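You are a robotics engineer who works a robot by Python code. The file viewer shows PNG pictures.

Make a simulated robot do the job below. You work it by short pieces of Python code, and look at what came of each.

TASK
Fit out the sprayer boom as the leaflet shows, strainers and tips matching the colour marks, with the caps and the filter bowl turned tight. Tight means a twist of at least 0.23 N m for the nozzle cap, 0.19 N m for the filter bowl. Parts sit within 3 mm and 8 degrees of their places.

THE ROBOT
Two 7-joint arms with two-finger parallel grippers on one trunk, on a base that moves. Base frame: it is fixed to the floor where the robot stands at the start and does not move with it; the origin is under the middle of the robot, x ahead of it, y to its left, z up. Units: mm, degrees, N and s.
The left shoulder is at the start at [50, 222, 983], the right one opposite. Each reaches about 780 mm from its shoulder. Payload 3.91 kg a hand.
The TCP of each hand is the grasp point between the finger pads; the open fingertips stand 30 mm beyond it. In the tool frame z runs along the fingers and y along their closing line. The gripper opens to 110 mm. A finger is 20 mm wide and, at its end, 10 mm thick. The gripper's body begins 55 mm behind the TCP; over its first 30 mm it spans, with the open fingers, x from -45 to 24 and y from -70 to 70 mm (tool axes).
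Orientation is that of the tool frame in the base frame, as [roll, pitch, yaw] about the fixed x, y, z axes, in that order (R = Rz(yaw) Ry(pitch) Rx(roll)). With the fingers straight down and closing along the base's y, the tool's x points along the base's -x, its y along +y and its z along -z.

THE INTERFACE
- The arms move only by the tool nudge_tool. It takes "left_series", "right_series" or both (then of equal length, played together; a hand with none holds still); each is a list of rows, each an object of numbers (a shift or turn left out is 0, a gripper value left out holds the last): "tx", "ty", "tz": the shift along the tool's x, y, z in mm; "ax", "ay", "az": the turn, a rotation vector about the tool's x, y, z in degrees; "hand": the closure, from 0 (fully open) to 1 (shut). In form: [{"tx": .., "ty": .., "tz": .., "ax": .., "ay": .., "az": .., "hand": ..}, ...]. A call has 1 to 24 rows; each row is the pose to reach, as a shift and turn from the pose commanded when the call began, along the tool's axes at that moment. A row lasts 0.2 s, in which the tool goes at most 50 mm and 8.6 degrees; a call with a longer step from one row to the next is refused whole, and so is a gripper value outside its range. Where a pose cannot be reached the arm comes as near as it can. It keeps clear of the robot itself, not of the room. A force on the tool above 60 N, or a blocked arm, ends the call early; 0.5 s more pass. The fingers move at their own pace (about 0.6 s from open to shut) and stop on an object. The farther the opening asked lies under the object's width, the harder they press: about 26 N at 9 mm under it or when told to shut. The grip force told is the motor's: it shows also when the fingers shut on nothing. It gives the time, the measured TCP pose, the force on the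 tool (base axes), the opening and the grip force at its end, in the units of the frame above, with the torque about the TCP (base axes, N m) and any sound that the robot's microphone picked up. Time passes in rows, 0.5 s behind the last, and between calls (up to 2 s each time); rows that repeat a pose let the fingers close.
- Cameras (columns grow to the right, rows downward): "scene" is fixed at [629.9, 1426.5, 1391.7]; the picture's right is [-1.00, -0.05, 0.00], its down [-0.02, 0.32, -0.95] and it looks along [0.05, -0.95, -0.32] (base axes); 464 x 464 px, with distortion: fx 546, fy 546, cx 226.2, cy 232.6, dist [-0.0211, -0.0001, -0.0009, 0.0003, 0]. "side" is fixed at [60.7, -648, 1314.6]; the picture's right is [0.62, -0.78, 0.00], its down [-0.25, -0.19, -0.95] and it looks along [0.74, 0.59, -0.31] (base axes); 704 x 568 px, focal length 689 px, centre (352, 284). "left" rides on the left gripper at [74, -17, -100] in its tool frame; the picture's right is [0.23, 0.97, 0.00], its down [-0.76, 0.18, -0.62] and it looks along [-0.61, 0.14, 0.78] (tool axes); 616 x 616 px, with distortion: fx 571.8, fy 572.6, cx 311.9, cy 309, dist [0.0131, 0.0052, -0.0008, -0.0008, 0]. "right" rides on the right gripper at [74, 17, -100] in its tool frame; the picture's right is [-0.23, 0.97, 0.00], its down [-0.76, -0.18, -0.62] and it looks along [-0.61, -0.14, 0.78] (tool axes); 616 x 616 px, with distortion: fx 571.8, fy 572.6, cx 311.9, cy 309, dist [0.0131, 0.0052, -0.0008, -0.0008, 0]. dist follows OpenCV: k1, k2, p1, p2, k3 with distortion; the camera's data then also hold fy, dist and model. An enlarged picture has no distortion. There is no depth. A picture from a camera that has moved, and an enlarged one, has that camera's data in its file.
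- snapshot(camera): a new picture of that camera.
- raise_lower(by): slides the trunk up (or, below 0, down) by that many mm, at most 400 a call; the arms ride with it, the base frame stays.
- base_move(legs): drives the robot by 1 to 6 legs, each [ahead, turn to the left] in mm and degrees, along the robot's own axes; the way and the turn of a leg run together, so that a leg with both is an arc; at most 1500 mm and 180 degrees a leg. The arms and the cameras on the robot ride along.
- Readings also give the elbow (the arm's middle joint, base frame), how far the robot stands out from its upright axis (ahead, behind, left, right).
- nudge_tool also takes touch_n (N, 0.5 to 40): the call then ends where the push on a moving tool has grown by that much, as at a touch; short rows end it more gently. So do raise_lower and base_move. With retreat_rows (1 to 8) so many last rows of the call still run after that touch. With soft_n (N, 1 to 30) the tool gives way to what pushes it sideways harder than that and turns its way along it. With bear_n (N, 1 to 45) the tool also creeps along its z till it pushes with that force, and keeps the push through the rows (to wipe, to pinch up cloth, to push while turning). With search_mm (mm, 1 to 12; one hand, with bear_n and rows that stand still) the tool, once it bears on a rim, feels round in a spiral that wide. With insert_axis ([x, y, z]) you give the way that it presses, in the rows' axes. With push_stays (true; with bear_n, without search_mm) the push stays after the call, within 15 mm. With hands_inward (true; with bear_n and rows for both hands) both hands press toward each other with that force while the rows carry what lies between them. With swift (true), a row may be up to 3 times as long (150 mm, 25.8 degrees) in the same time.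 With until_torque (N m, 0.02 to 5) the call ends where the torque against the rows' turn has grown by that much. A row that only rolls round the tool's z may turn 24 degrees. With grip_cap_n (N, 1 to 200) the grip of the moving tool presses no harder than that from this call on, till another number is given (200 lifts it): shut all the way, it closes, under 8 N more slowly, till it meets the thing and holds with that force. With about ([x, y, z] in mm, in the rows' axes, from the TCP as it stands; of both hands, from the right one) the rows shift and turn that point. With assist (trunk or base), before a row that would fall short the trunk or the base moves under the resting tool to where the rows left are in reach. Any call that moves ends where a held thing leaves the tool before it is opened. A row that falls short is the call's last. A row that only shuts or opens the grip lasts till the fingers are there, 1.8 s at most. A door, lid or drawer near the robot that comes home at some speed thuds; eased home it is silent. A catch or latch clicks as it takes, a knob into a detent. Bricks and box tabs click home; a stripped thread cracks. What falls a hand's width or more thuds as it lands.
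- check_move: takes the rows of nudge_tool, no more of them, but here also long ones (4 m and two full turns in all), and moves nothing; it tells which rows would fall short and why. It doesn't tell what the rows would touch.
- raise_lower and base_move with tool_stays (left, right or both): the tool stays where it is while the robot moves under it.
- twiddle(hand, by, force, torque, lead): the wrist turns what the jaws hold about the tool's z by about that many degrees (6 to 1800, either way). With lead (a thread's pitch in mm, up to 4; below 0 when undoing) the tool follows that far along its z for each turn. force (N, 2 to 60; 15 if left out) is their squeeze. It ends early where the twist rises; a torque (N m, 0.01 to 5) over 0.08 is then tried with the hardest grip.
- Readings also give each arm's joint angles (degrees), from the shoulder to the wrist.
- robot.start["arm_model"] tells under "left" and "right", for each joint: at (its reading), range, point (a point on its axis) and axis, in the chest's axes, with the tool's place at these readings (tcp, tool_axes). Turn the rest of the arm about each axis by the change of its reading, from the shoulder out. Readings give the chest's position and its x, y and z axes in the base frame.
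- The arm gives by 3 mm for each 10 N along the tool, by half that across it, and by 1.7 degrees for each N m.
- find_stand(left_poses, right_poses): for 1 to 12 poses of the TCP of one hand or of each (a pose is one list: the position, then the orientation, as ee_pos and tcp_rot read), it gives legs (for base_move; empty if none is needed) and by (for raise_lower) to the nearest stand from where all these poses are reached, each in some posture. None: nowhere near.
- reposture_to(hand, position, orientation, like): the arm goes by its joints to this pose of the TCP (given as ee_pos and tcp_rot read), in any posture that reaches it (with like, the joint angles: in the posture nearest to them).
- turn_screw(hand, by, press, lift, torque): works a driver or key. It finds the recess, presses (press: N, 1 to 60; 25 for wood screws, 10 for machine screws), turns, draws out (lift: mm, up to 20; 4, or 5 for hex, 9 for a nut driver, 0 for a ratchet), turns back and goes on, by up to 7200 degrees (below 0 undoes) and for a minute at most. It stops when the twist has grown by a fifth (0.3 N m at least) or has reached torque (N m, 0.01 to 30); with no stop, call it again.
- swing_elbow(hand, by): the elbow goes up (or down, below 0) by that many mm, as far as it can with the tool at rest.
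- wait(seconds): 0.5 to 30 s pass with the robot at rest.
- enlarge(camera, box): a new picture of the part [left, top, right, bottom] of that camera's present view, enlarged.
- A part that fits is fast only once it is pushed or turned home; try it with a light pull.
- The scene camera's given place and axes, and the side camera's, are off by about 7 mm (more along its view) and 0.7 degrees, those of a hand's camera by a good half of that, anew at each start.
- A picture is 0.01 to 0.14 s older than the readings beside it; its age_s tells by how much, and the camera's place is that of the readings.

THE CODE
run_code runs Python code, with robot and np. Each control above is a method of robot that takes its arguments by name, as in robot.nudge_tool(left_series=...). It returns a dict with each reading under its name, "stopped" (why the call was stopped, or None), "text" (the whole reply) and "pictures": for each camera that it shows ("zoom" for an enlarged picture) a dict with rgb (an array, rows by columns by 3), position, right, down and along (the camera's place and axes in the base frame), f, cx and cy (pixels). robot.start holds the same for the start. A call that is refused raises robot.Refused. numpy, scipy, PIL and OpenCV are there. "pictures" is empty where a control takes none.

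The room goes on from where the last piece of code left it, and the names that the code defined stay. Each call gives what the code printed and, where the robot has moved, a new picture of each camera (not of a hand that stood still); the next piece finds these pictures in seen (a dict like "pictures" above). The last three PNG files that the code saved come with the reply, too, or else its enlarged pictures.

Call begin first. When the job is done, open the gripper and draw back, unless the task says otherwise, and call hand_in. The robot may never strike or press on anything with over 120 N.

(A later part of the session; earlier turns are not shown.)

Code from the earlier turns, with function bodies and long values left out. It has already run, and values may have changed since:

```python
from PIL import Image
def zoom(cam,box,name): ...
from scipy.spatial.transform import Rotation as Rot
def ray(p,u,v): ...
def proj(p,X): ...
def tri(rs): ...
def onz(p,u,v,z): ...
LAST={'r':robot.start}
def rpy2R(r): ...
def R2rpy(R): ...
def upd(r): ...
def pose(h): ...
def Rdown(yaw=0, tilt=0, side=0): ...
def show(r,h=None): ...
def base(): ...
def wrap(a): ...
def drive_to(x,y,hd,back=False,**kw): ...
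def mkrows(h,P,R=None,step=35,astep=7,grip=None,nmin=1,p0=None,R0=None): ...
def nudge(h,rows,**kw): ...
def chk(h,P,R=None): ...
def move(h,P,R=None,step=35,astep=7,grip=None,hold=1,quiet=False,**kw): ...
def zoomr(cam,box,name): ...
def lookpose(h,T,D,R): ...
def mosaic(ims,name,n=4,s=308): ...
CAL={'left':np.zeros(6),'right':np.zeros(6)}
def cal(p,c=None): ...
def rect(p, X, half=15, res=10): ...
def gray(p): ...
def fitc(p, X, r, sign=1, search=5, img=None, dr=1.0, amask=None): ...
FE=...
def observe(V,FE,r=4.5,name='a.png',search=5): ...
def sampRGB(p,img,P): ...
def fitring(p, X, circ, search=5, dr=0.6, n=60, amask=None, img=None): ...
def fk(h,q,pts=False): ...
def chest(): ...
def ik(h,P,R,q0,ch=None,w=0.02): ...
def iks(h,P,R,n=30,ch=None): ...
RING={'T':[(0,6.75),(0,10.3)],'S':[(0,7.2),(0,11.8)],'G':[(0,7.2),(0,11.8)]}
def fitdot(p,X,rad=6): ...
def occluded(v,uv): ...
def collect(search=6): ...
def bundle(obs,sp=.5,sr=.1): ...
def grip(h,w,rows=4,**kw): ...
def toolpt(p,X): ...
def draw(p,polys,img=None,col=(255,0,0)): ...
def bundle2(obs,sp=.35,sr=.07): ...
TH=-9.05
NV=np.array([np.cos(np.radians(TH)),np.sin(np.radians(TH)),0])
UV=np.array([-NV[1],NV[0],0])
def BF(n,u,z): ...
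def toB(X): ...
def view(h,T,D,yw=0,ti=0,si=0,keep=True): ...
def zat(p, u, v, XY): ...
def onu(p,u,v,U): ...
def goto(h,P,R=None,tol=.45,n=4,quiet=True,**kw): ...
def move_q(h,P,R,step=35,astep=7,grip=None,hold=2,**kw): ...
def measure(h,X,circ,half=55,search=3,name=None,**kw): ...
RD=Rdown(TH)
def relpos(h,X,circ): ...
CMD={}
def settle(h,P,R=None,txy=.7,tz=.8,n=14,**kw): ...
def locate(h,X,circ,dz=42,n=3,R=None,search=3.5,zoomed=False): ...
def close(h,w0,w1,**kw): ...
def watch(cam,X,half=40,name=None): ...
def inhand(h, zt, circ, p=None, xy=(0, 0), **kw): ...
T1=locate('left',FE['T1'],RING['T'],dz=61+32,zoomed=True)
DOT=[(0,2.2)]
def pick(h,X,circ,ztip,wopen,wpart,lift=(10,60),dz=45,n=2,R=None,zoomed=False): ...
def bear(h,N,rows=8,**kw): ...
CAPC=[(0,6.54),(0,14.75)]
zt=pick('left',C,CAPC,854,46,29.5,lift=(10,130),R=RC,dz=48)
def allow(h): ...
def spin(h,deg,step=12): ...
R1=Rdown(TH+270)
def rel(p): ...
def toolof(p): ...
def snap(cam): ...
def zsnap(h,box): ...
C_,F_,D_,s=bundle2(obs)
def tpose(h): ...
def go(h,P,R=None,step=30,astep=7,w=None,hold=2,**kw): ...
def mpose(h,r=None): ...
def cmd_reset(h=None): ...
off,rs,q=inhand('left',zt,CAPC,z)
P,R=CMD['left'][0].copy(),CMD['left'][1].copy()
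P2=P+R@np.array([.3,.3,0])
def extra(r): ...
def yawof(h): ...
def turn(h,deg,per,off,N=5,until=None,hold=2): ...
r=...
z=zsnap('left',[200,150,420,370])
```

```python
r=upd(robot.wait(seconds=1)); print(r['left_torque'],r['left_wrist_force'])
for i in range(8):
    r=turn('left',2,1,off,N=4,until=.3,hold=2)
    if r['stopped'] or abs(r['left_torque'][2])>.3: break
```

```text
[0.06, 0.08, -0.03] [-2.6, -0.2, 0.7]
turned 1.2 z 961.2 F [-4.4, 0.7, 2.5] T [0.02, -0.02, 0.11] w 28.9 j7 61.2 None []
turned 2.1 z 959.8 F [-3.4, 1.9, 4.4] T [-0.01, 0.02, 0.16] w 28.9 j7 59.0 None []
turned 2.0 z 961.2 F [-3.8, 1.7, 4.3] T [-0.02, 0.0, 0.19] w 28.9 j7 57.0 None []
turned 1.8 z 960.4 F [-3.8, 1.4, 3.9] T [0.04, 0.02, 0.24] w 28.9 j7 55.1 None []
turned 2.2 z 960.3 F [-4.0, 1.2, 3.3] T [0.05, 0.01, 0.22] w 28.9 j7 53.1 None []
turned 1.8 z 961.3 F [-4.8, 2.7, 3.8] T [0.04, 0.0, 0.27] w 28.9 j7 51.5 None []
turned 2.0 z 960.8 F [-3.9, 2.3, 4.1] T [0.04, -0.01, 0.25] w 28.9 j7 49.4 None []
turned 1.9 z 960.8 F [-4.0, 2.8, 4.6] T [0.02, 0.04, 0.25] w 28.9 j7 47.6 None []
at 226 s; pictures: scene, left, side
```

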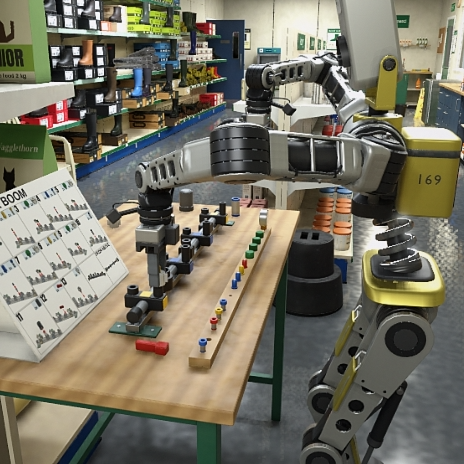

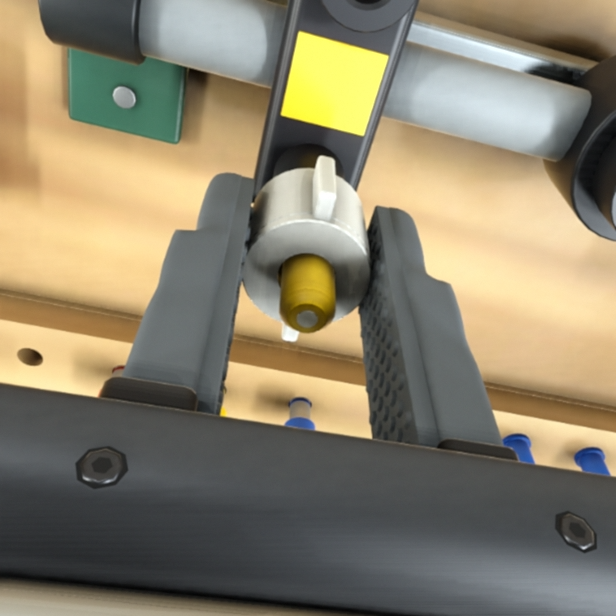

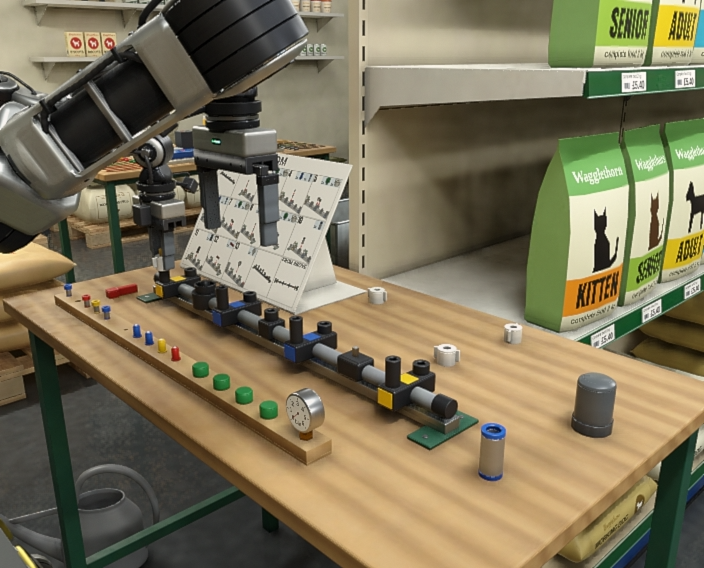

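```python
def tq(h,n=3):
    v=[]
    for i in range(n):
        r=upd(robot.wait(seconds=.5)); v.append(r[h+'_torque'][2])
    return np.round(v,2).tolist()
print(tq('left'))
for i in range(8):
    r=turn('left',2,1,off,N=4,until=.4,hold=2)
    if r['stopped'] or abs(r['left_torque'][2])>.33: break
print(tq('left'),yawof('left')-TH)
z=zsnap('left',[200,150,420,370]); Image.fromarray(z['rgb']).save('a.png')
```

```text
[0.23, 0.2, 0.21]
turned 2.3 z 960.7 F [-4.7, 3.9, 4.2] T [-0.09, -0.02, 0.26] w 28.9 j7 45.2 None []
turned 1.7 z 960.8 F [-2.1, 1.9, 3.9] T [-0.08, 0.0, 0.26] w 28.8 j7 43.6 None []
turned 2.1 z 960.8 F [-1.3, 0.9, 4.0] T [-0.04, 0.05, 0.25] w 28.8 j7 41.2 None []
turned 2.0 z 961.2 F [-1.1, 0.6, 4.0] T [-0.05, 0.07, 0.18] w 28.8 j7 39.2 None []
turned 1.8 z 961.3 F [0.4, 1.0, 4.7] T [0.04, -0.02, 0.26] w 28.7 j7 37.4 None []
turned 2.2 z 960.2 F [-1.4, 1.8, 2.5] T [-0.02, -0.07, 0.27] w 28.5 j7 35.3 None []
turned 1.9 z 960.7 F [1.5, 1.6, 3.7] T [-0.17, 0.06, 0.33] w 28.5 j7 33.4 None []
turned 1.9 z 961.3 F [-3.0, 1.4, 3.8] T [0.07, -0.07, 0.36] w 28.7 j7 31.4 None []
[0.37, 0.35, 0.24] 164.95000000000002
at 237 s; pictures: scene, left, side, a.png
```

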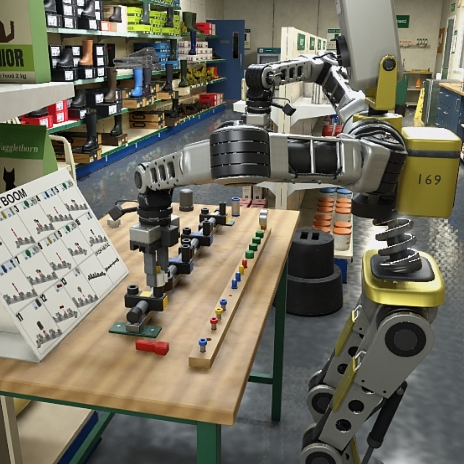

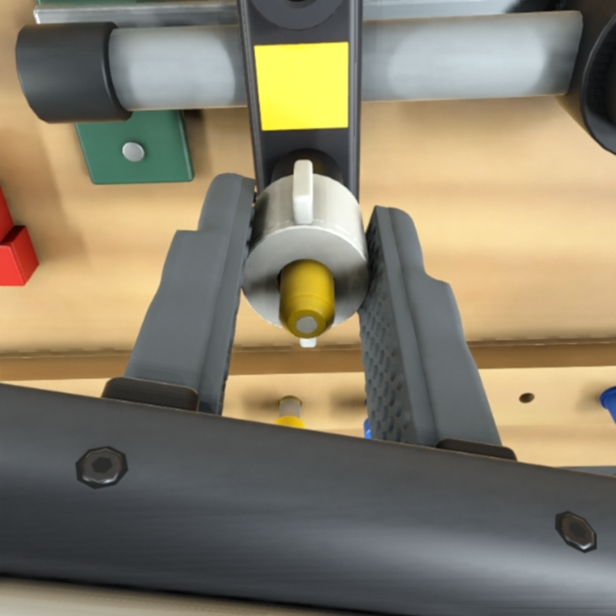

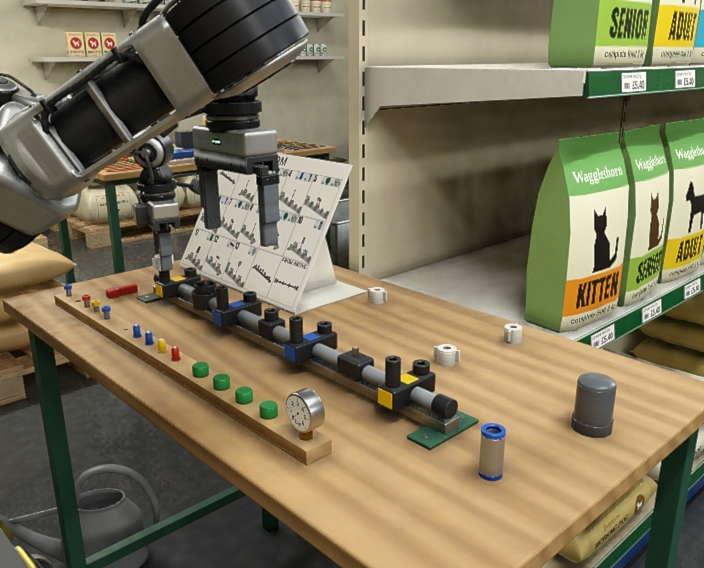

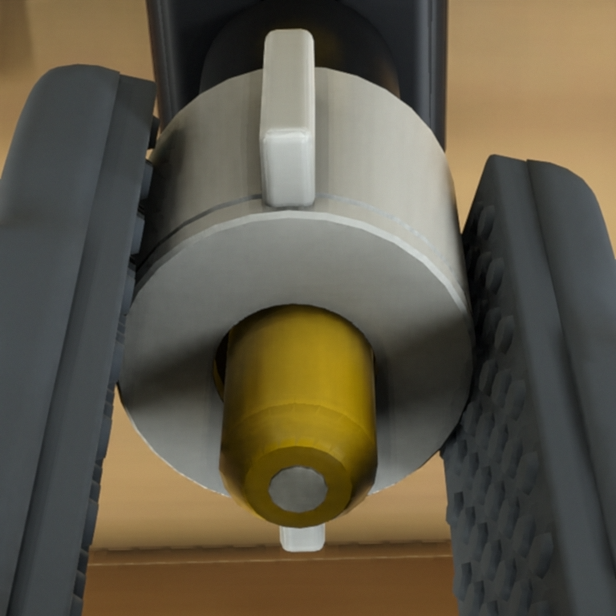

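```python
def wingang(p,C,name=None):
    # direction of the wings on the plane 2.5 mm under the cap's top, degrees from n
    q=cal(p); th=np.radians(np.arange(0,180,.5)); img=p['rgb'].astype(float)
    X=np.array(C)-[0,0,2.5]
    def S_(a,r,t):
        d=np.stack([np.cos(a),np.sin(a),0*a],1); e=np.stack([-np.sin(a),np.cos(a),0*a],1)
        return sampRGB(q,img,(X+d*r+e*t))
    sc_=0
    for s in(0,np.pi):
        for r_ in(17,18.5,20):
            for sg in(1,-1):
                sc_=sc_+np.sqrt(np.linalg.norm(S_(th+s,r_,sg*1.3)-S_(th+s,r_,sg*2.6),axis=1))
            sc_=sc_-np.sqrt(np.linalg.norm(S_(th+s,r_,1.)-S_(th+s,r_,-1.),axis=1))
    a=np.degrees(th[np.argmax(sc_)]); return (a-TH+90)%180-90
def capstate(h):
    p=snap(h); P,R=p['tool']; C,rs,q=fitring(cal(p),[P[0],P[1],P[2]-zt],[(0,14.7)],search=3); return wingang(p,C)
print('wings',capstate('left'))
off=np.array([-1.5,0.2,0])
for i in range(7):
    r=turn('left',-15,3,off,N=1); print('   wings',capstate('left'))
    if r['stopped']: break
```

```text
wings -0.9499999999999886
turned -14.2 z 960.5 F [-0.1, -0.1, -0.2] T [0.02, 0.0, -0.11] w 28.7 j7 45.4 None []
   wings 12.549999999999997
turned -15.1 z 961.0 F [-0.9, -0.1, 0.8] T [-0.01, 0.01, 0.03] w 28.7 j7 60.5 None []
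   wings 27.549999999999997
turned -15.0 z 961.0 F [0.5, 0.5, 2.2] T [0.0, 0.01, -0.05] w 28.7 j7 75.2 None []
   wings 43.05000000000001
turned -15.0 z 962.2 F [1.4, 1.0, 2.4] T [-0.01, 0.07, 0.01] w 28.7 j7 90.2 None []
   wings 58.05000000000001
turned -15.0 z 962.1 F [3.2, -0.2, 1.0] T [0.01, 0.04, -0.01] w 28.7 j7 105.4 None []
   wings 73.55000000000001
turned -14.7 z 962.0 F [3.1, 0.0, -0.1] T [-0.02, 0.04, -0.05] w 28.7 j7 120.2 None []
   wings 88.05000000000001
turned -15.2 z 961.8 F [0.7, 1.3, 2.5] T [-0.02, 0.01, -0.05] w 28.7 j7 135.6 None []
   wings -77.44999999999999
at 249 s; pictures: scene, left, side
```

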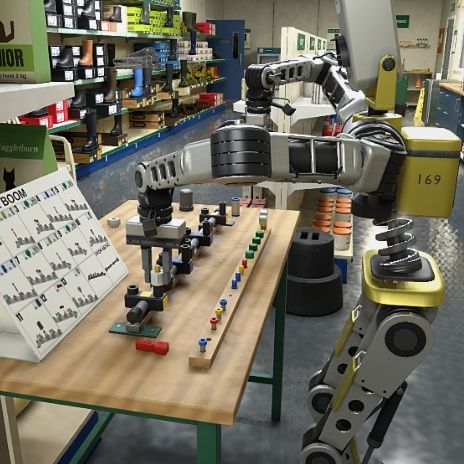

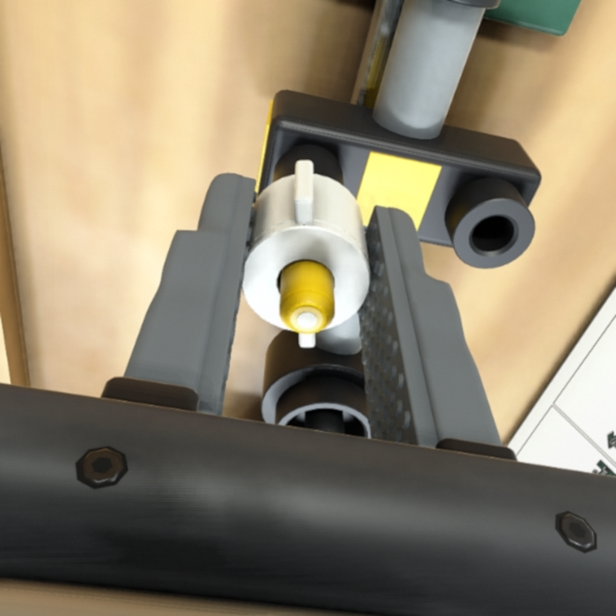

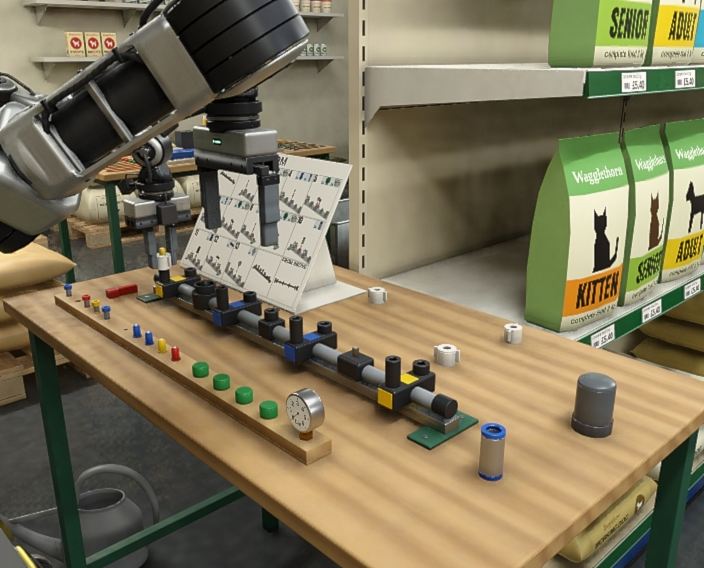

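```python
P=CMD['left'][0].copy()
r=go('left',P+[0,0,8],step=1.5,touch_n=7); show(r,'left'); print(extra(r))
z=zsnap('left',[200,150,420,370]); Image.fromarray(z['rgb']).save('a.png')
z3=watch('side',T1+[0,0,15],35,'c.png')
```

```text
t=250.4 stop=None
 left pos [830.6, 406.5, 970.9] rot [180.0, -0.2, 80.1] F [-0.4, 0.1, 0.5] T [0.03, -0.03, 0.0] w 28.7 g 24.2 q [105.2, 47.9, -116.8, 98.6, -82.2, 73.6, 135.6]
[]
at 250 s; pictures: scene, left, side, a.png, c.png
```

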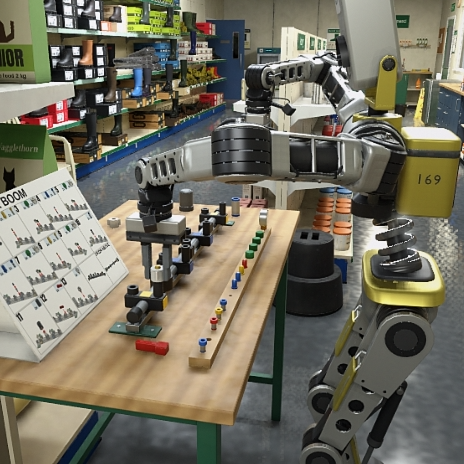

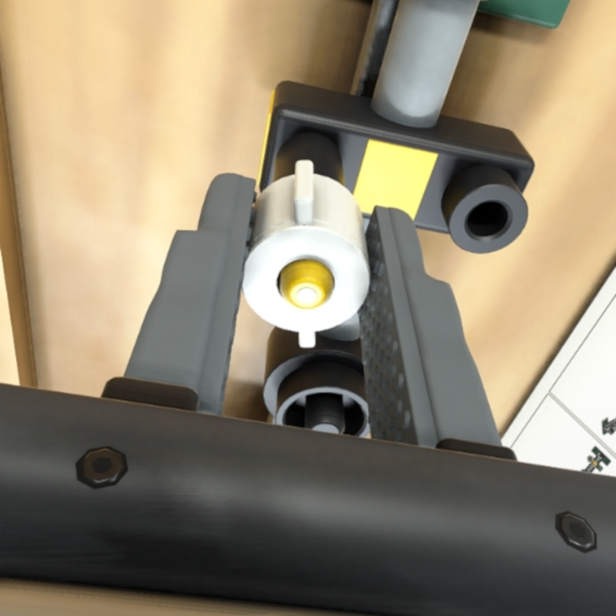

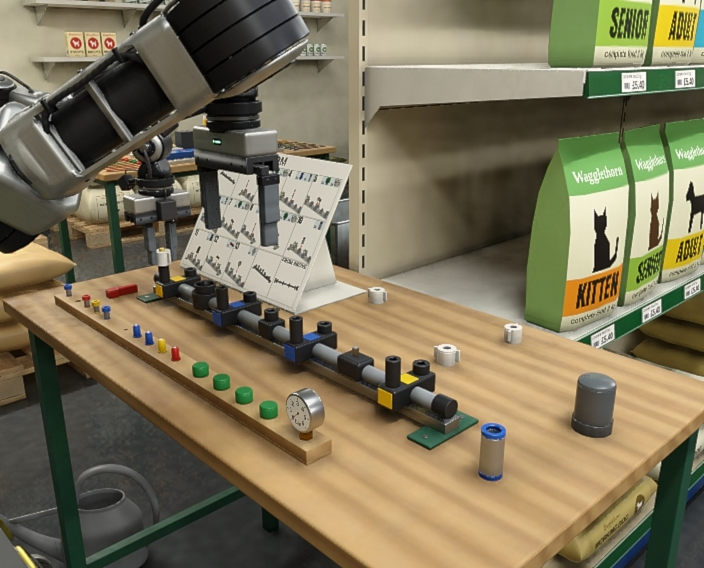

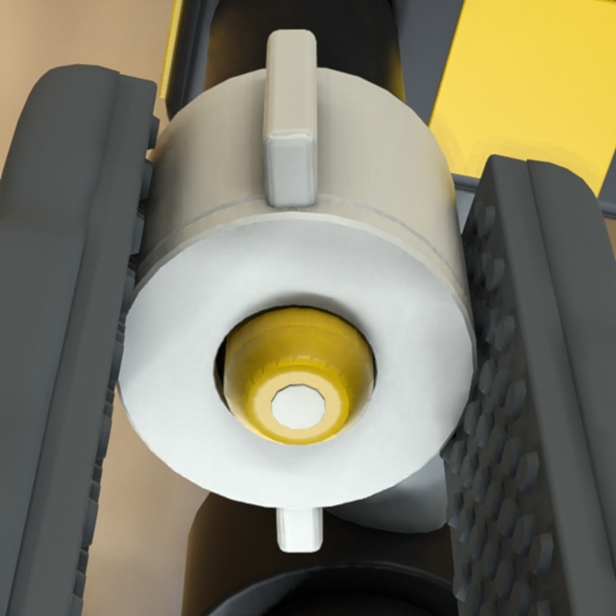

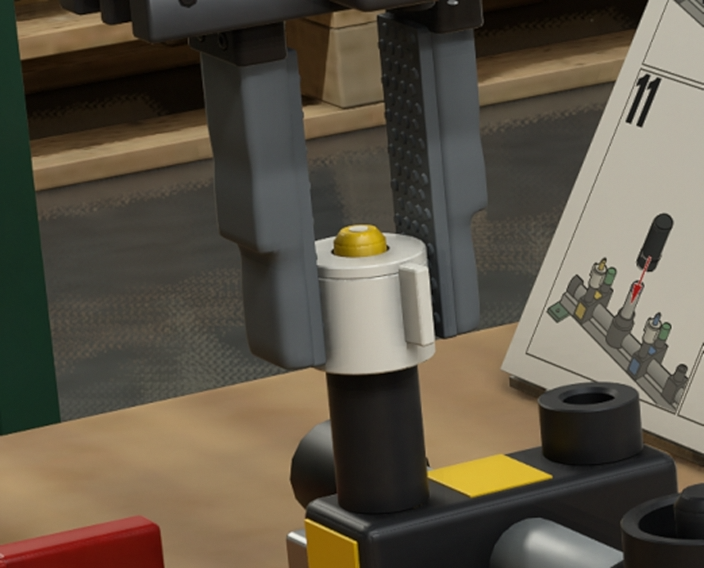

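```python
off,rs,q=inhand('left',zt,CAPC,z); print(off,rs,q)
for i in range(2): r=turn('left',51.2,6,off,N=None)
print('wings',capstate('left'))
P=CMD['left'][0].copy()
r=go('left',[P[0],P[1],959],step=2,touch_n=4); print(mpose('left')[0],r['left_wrist_force'])
r=bear('left',5,4)
r=turn('left',65,6,off,until=.2); print('wings',capstate('left'))
for i in range(6):
    r=turn('left',5,2,off,N=4,until=.4); print('   wings',capstate('left'))
    if r['stopped']: break
```

```text
[-2.7  0.3  8.6] [ 6.8 14.7] 0.7166666666666667
turned 51.3 z 969.0 F [-1.9, 0.9, -0.7] T [0.04, 0.04, 0.02] w 28.7 j7 84.1 None []
turned 51.2 z 969.6 F [-0.9, 3.7, 0.6] T [0.09, 0.02, 0.0] w 28.7 j7 33.7 None []
wings 0.05000000000001137
STOP stopped in row 6 (left hand): the force on the tool changed by as much as was asked; the commanded pose now lies on the row's line, as far along as the tool got []
[831.4 406.1 962.6] [-2.5, 3.9, 1.2]
bear 5 moved [ 0.   0.  -0.1] z 962.4 F [-3.2, 4.9, 4.9] [-2.91, 5.25, 4.21] T [0.08, 0.11, 0.0] w 28.7 None []
turned 64.5 z 960.8 F [-2.1, 5.2, 6.7] T [0.04, 0.06, 0.07] w 28.7 j7 -30.3 None []
wings -64.94999999999999
turned 5.1 z 959.7 F [-0.9, 5.2, 4.1] T [-0.03, 0.07, 0.07] w 28.7 j7 -35.3 None []
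   wings -69.94999999999999
turned 4.9 z 961.6 F [-1.4, 5.1, 3.6] T [0.01, 0.05, 0.16] w 28.7 j7 -40.1 None []
   wings -74.44999999999999
turned 4.7 z 960.3 F [-1.4, 4.9, 1.8] T [-0.02, -0.04, 0.2] w 28.7 j7 -45.0 None []
   wings -78.94999999999999
turned 4.9 z 959.8 F [-2.4, 4.6, 4.2] T [-0.03, 0.03, 0.16] w 28.7 j7 -49.8 None []
   wings -83.94999999999999
turned 5.0 z 960.5 F [-1.4, 5.3, 2.4] T [-0.07, 0.03, 0.24] w 28.7 j7 -54.8 None []
   wings -88.94999999999999
turned 5.0 z 959.6 F [-1.8, 5.0, 5.7] T [0.01, 0.12, 0.34] w 28.5 j7 -59.7 None []
   wings 89.55000000000001
at 268 s; pictures: scene, left, side
```

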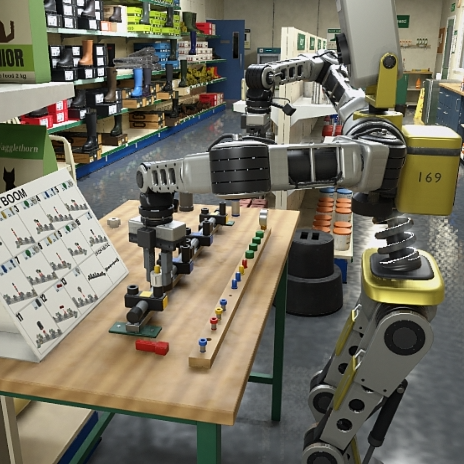

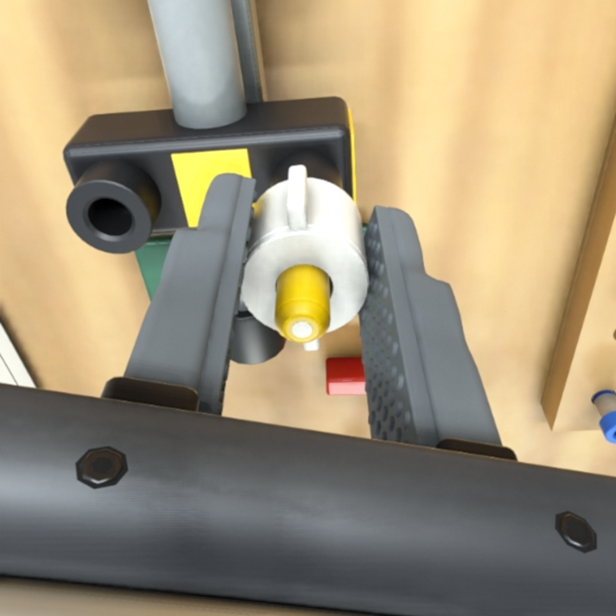

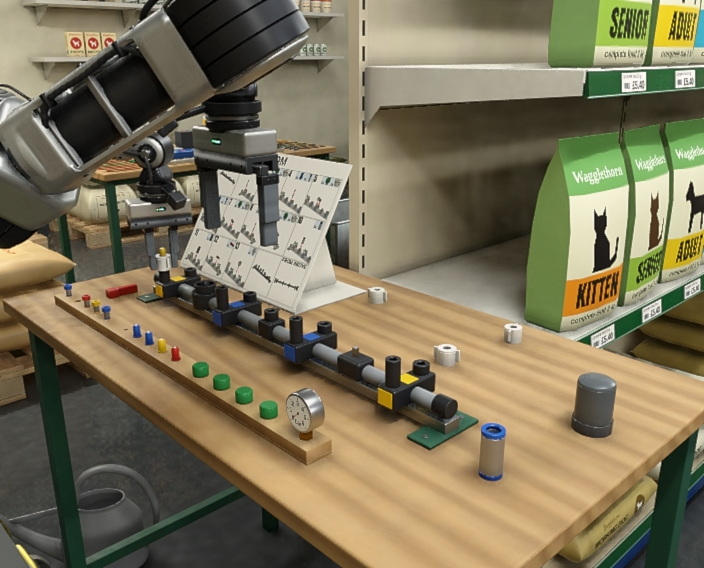

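```python
print(tq('left',2))
r=turn('left',2,1,off,N=4,until=.45); print('   wings',capstate('left'),tq('left',2))
r=nudge('left',[{'hand':1-w/110} for w in (26,32,38,44,44)]); cmd_reset('left')
print(r['left_wrist_force'],extra(r),capstate('left'))
P=CMD['left'][0].copy()
r=go('left',P+[0,0,70],step=12)
z2=watch('scene',T1+[0,0,10],30,'b.png'); z3=watch('side',T1+[0,0,10],35,'c.png')
```

```text
[0.3, 0.33]
turned 2.1 z 960.0 F [-1.5, 2.7, 3.9] T [0.01, 0.09, 0.27] w 28.5 j7 -61.7 None []
   wings 80.05000000000001 [0.29, 0.27]
[-0.1, 0.8, 0.3] [] -89.44999999999999
at 275 s; pictures: scene, left, side, b.png, c.png
```

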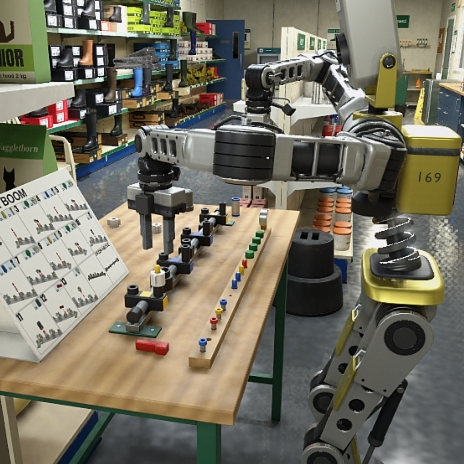

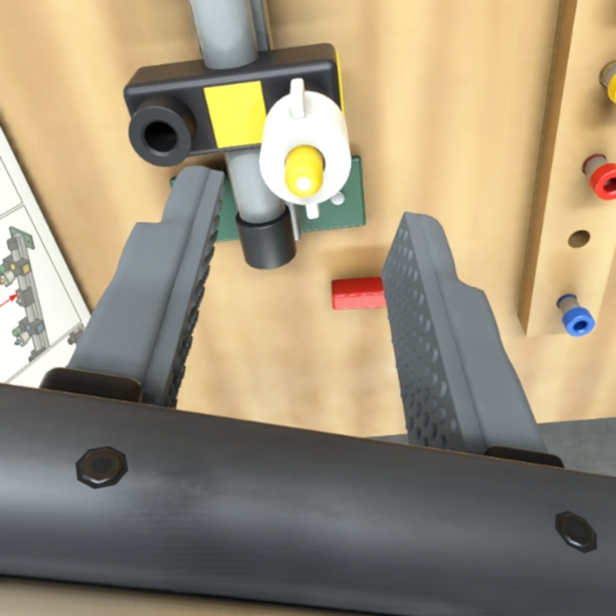

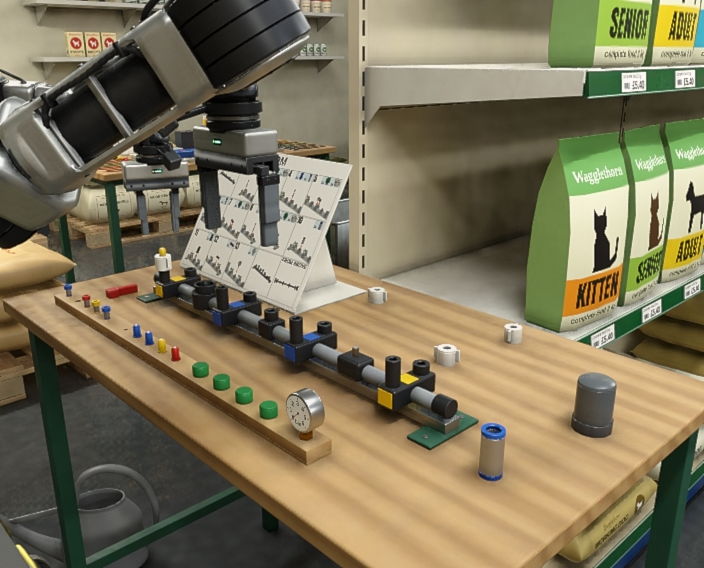

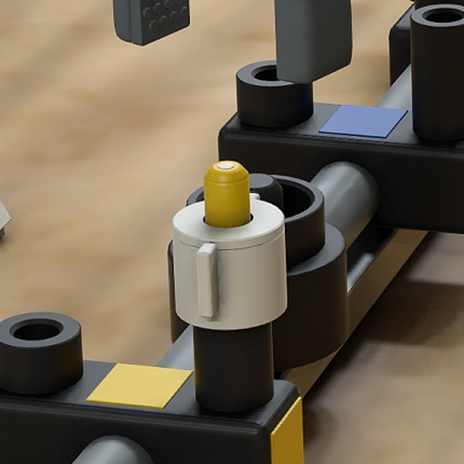

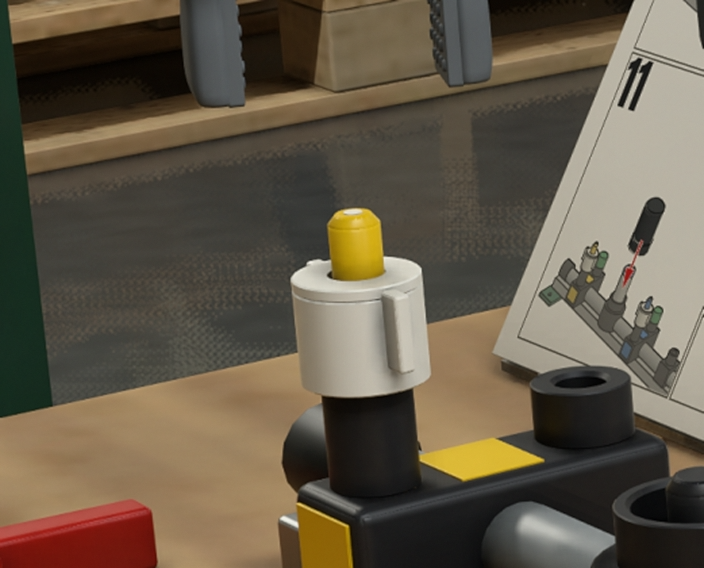

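```python
cmd_reset('right')
go('right',BF(-230,-420,1130),RD)
go('left',BF(-100,250,1060),RD,w=38)
X=BF(-160.6,-36,883.5)
print(chk('left',X+[0,0,100],RD)['text'])
go('left',X+[0,0,120],RD)
go('left',X+[0,0,48],RD); print(LAST['inn'])
GC=[(0,10.7)]
C,rs,q=measure('left',X,GC,name='a.png',half=70,search=4); print(toB(C),rs,q)
```

```text
every row is in reach
[-2.   1.7  0.2]
[-160.1  -39.1  883.5] [10.7] 0.5833333333333334
at 284 s; pictures: scene, right, left, side, a.png
```

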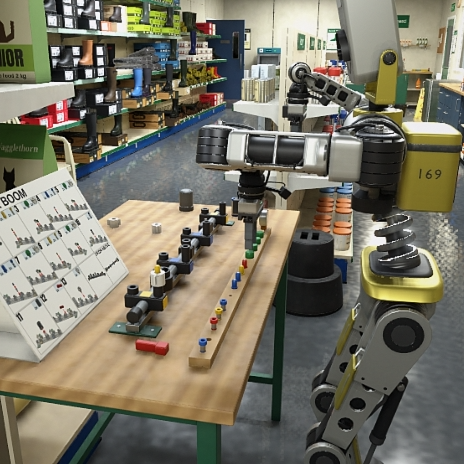

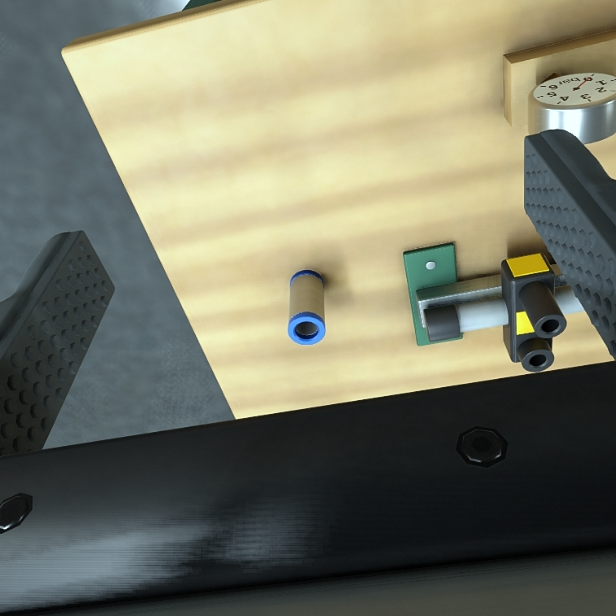

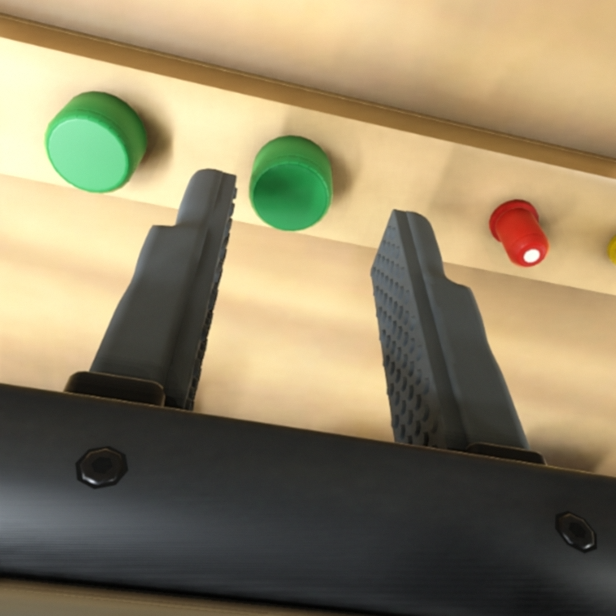

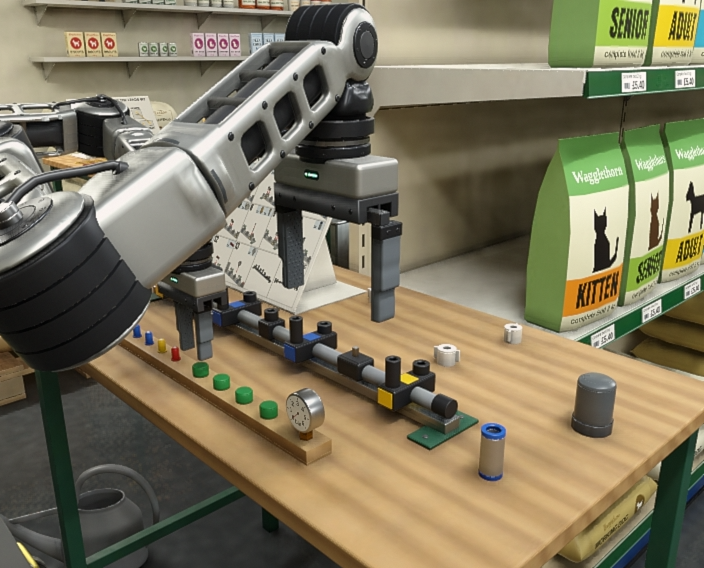

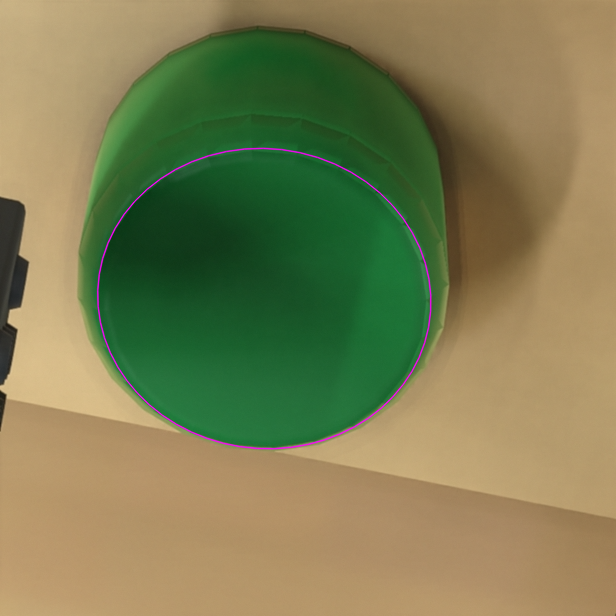

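```python
def settle(h,P,R=None,txy=.7,tz=.9,n=5,**kw):
    P=np.array(P,float)
    for i in range(n):
        r=go(h,P,R,hold=2,**kw)
        if r['stopped']: break
        e=mpose(h)[0]-P
        if np.linalg.norm(e[:2])<txy and abs(e[2])<tz: break
    print('settle',i+1,'err',mpose(h)[0]-P,'F',r[h+'_wrist_force'])
    return r
def pick(h,X,circ,ztip,wopen,wpart,lift=(10,60),dz=45,n=2,R=None,zoomed=False):
    R=RD if R is None else R
    X=locate(h,X,circ,dz=dz,n=n,R=R,zoomed=zoomed)
    go(h,[X[0],X[1],X[2]+34],R,step=10,w=wopen)
    r=go(h,[X[0],X[1],ztip+30],R,step=5,touch_n=5)
    if r['stopped']: print('touched on the way down'); return None
    r=settle(h,[X[0],X[1],ztip+30],R)
    zt=(mpose(h)[0][2]+CMD[h][0][2])/2-X[2]
    r=close(h,wopen-3,max(0,wpart-12))
    P=CMD[h][0].copy()
    r=go(h,P+[0,0,lift[0]],step=3); print('pull F',r[h+'_wrist_force'],r[h+'_gripper_width'])
    r=go(h,P+[0,0,lift[1]],step=12); print('lift F',r[h+'_wrist_force'],r[h+'_gripper_width'],'zt',zt)
    return zt
zt=pick('left',C,GC,872.5,38,24,lift=(16,120),zoomed=True)
z=zsnap('left',[220,150,400,330]); Image.fromarray(z['rgb']).save('a.png')
off,rs,q=inhand('left',zt,GC,z); print(off,rs,q)
z2=watch('scene',pose('left')[0]-[0,0,30],30,'b.png'); z3=watch('side',pose('left')[0]-[0,0,30],35,'c.png')
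```

```text
loc [-159.2  -39.9  883.5] [10.8] 0.72
  loc [-158.3  -39.2  883.5] [10.9] 0.67
settle 5 err [ 0.9  1.2 -0.3] F [-0.2, 0.1, -0.5]
closed w 22.6 g 24.7 F [-0.2, -0.3, -0.6] T [-0.03, 0.02, -0.01] None
pull F [0.9, -0.5, -0.7] 22.6
lift F [0.0, -0.7, -0.5] 22.6 zt 18.782475497798373
[ 0.   0.4 18.8] [10.7] 0.7166666666666667
at 297 s; pictures: scene, left, side, a.png, b.png, c.png
```

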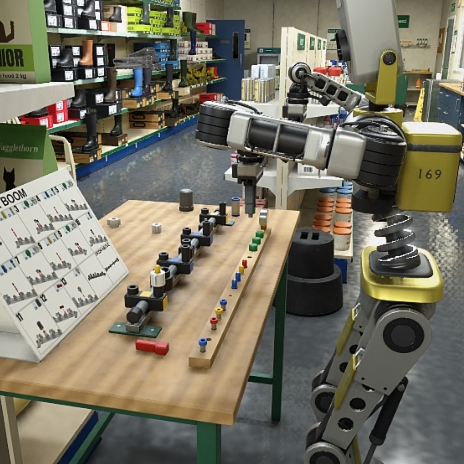

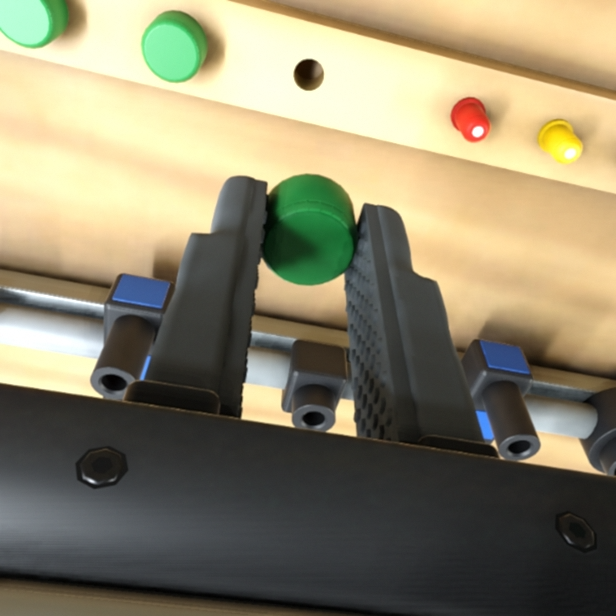

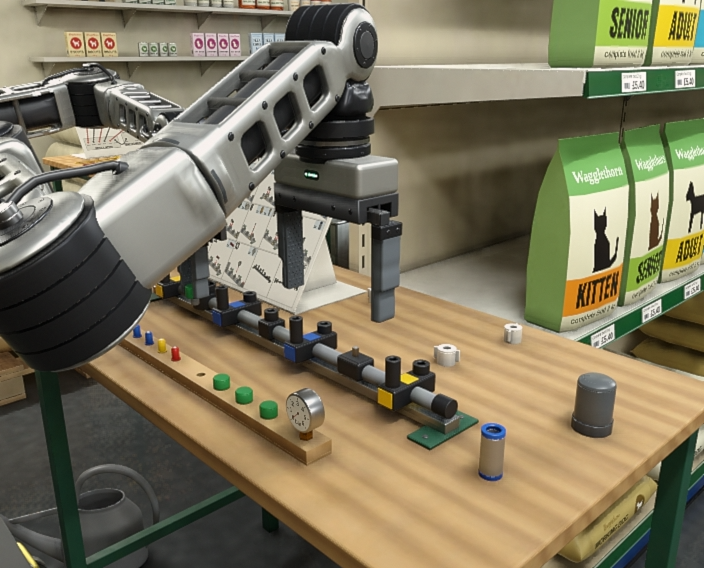

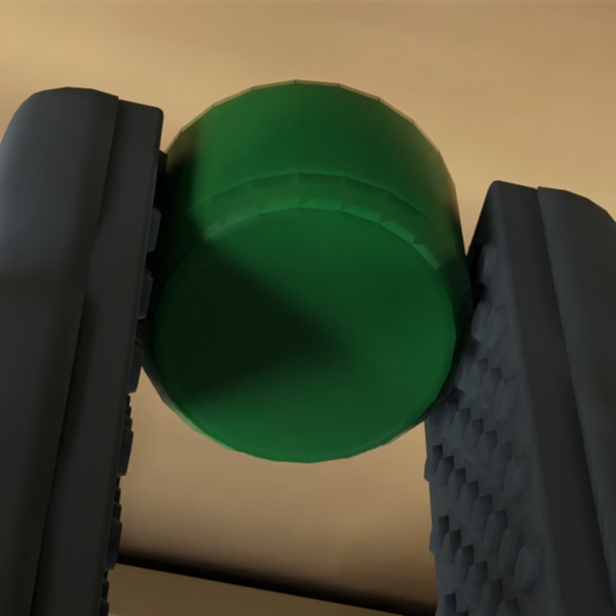

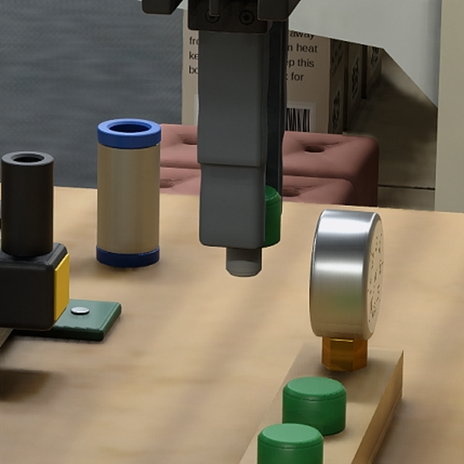

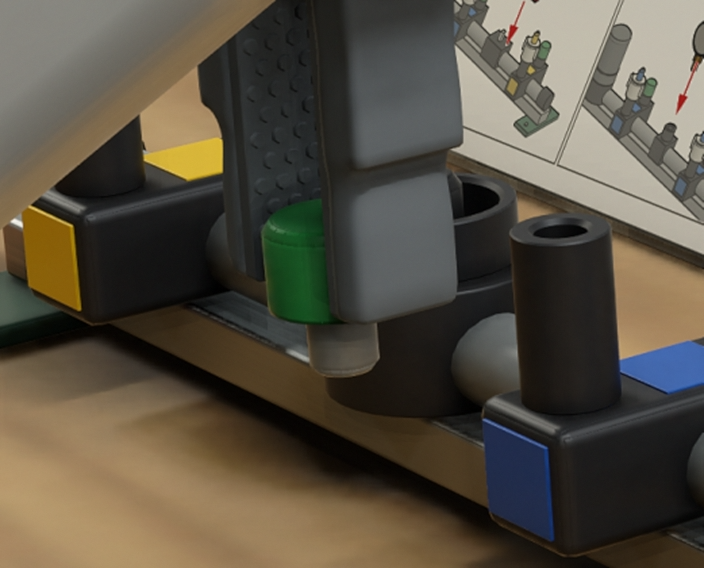

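```python
go('left',CMD['left'][0]+[0,0,40],RD)
S1=FE['S1'].copy()
go('left',S1+[0,0,140],RD)
S1=locate('left',S1,RING['S'],dz=92,zoomed=True,n=3)
tgt=S1-RD@np.array([off[0],off[1],0])
go('left',tgt+[0,0,55],RD,step=10)
r=settle('left',tgt+[0,0,47.5],RD)
z2=watch('scene',S1+[0,0,10],30,'b.png'); z3=watch('side',S1+[0,0,10],35,'c.png')
```

```text
loc [ 26.6 300.8 915.4] [ 7.3 12. ] 0.82
  loc [ 26.  301.2 915.4] [ 7.3 11.9] 0.83
  loc [ 26.9 300.9 915.4] [ 7.3 12. ] 0.82
settle 5 err [1.5 0.7 1.4] F [0.7, -0.4, -0.3]
at 309 s; pictures: scene, left, side, b.png, c.png
```

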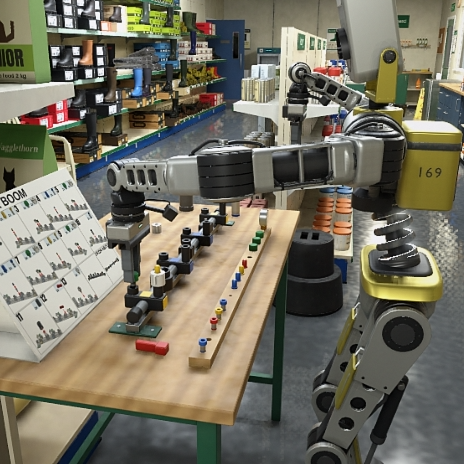

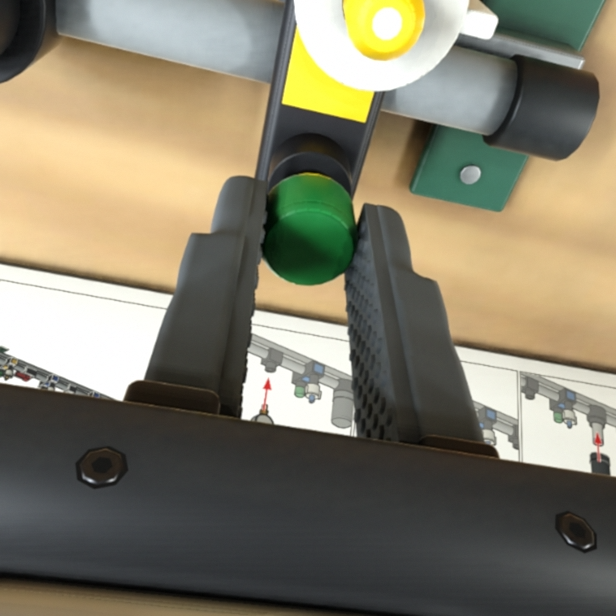

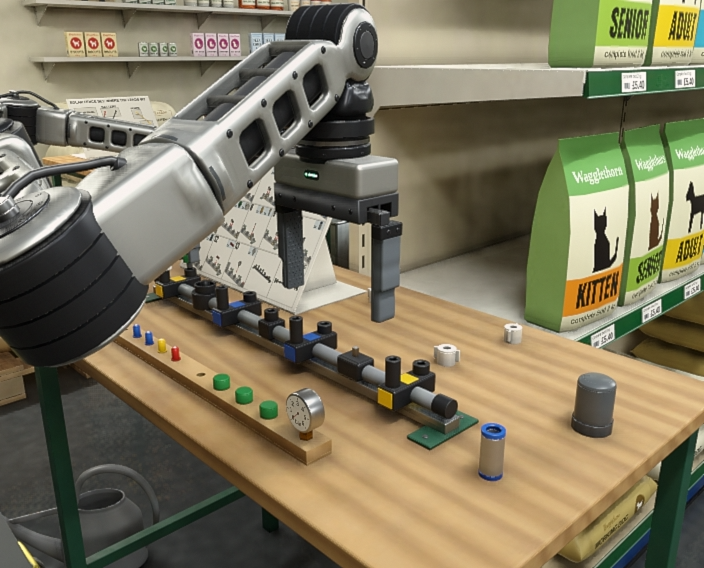

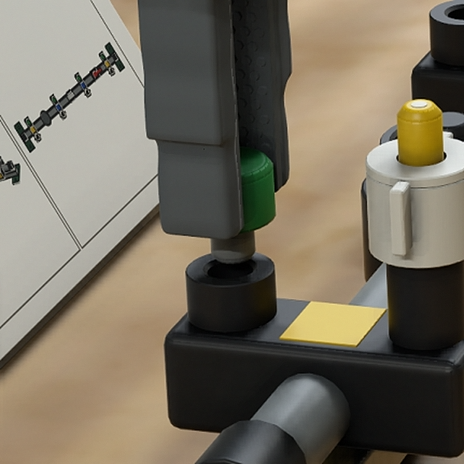

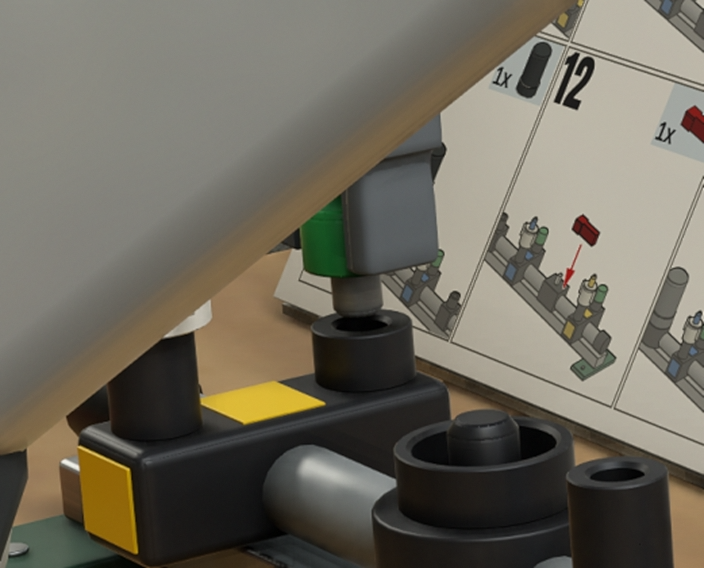

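```python
def shift(h,d,step=5,hold=2,**kw):
    return go(h,CMD[h][0]+np.array(d,float),step=step,hold=hold,**kw)
shift('left',.6*NV-.7*UV)
r=bear('left',8,8); print(mpose('left')[0])
r=bear('left',15,6); print(mpose('left')[0])
z=zsnap('left',[220,150,400,330]); print(inhand('left',zt,GC,z))
z2=watch('scene',S1+[0,0,10],30,'b.png'); z3=watch('side',S1+[0,0,10],35,'c.png')
```

```text
bear 8 moved [ 0.6  0.7 -9.6] z 954.0 F [0.3, 2.8, 5.9] [0.72, 2.1, 3.48] T [0.1, -0.01, -0.01] w 22.6 None []
[888.9 396.8 953.3]
bear 15 moved [ 1.   0.9 -5.5] z 948.5 F [-0.1, 3.9, 13.3] [-0.23, 3.41, 10.29] T [0.15, 0.07, -0.02] w 22.6 None ['heard: snap']
[887.8 397.5 948.4]
(array([-0. ,  0.4, 18.8]), array([10.7]), 0.8)
at 313 s; pictures: scene, left, side, b.png, c.png
```

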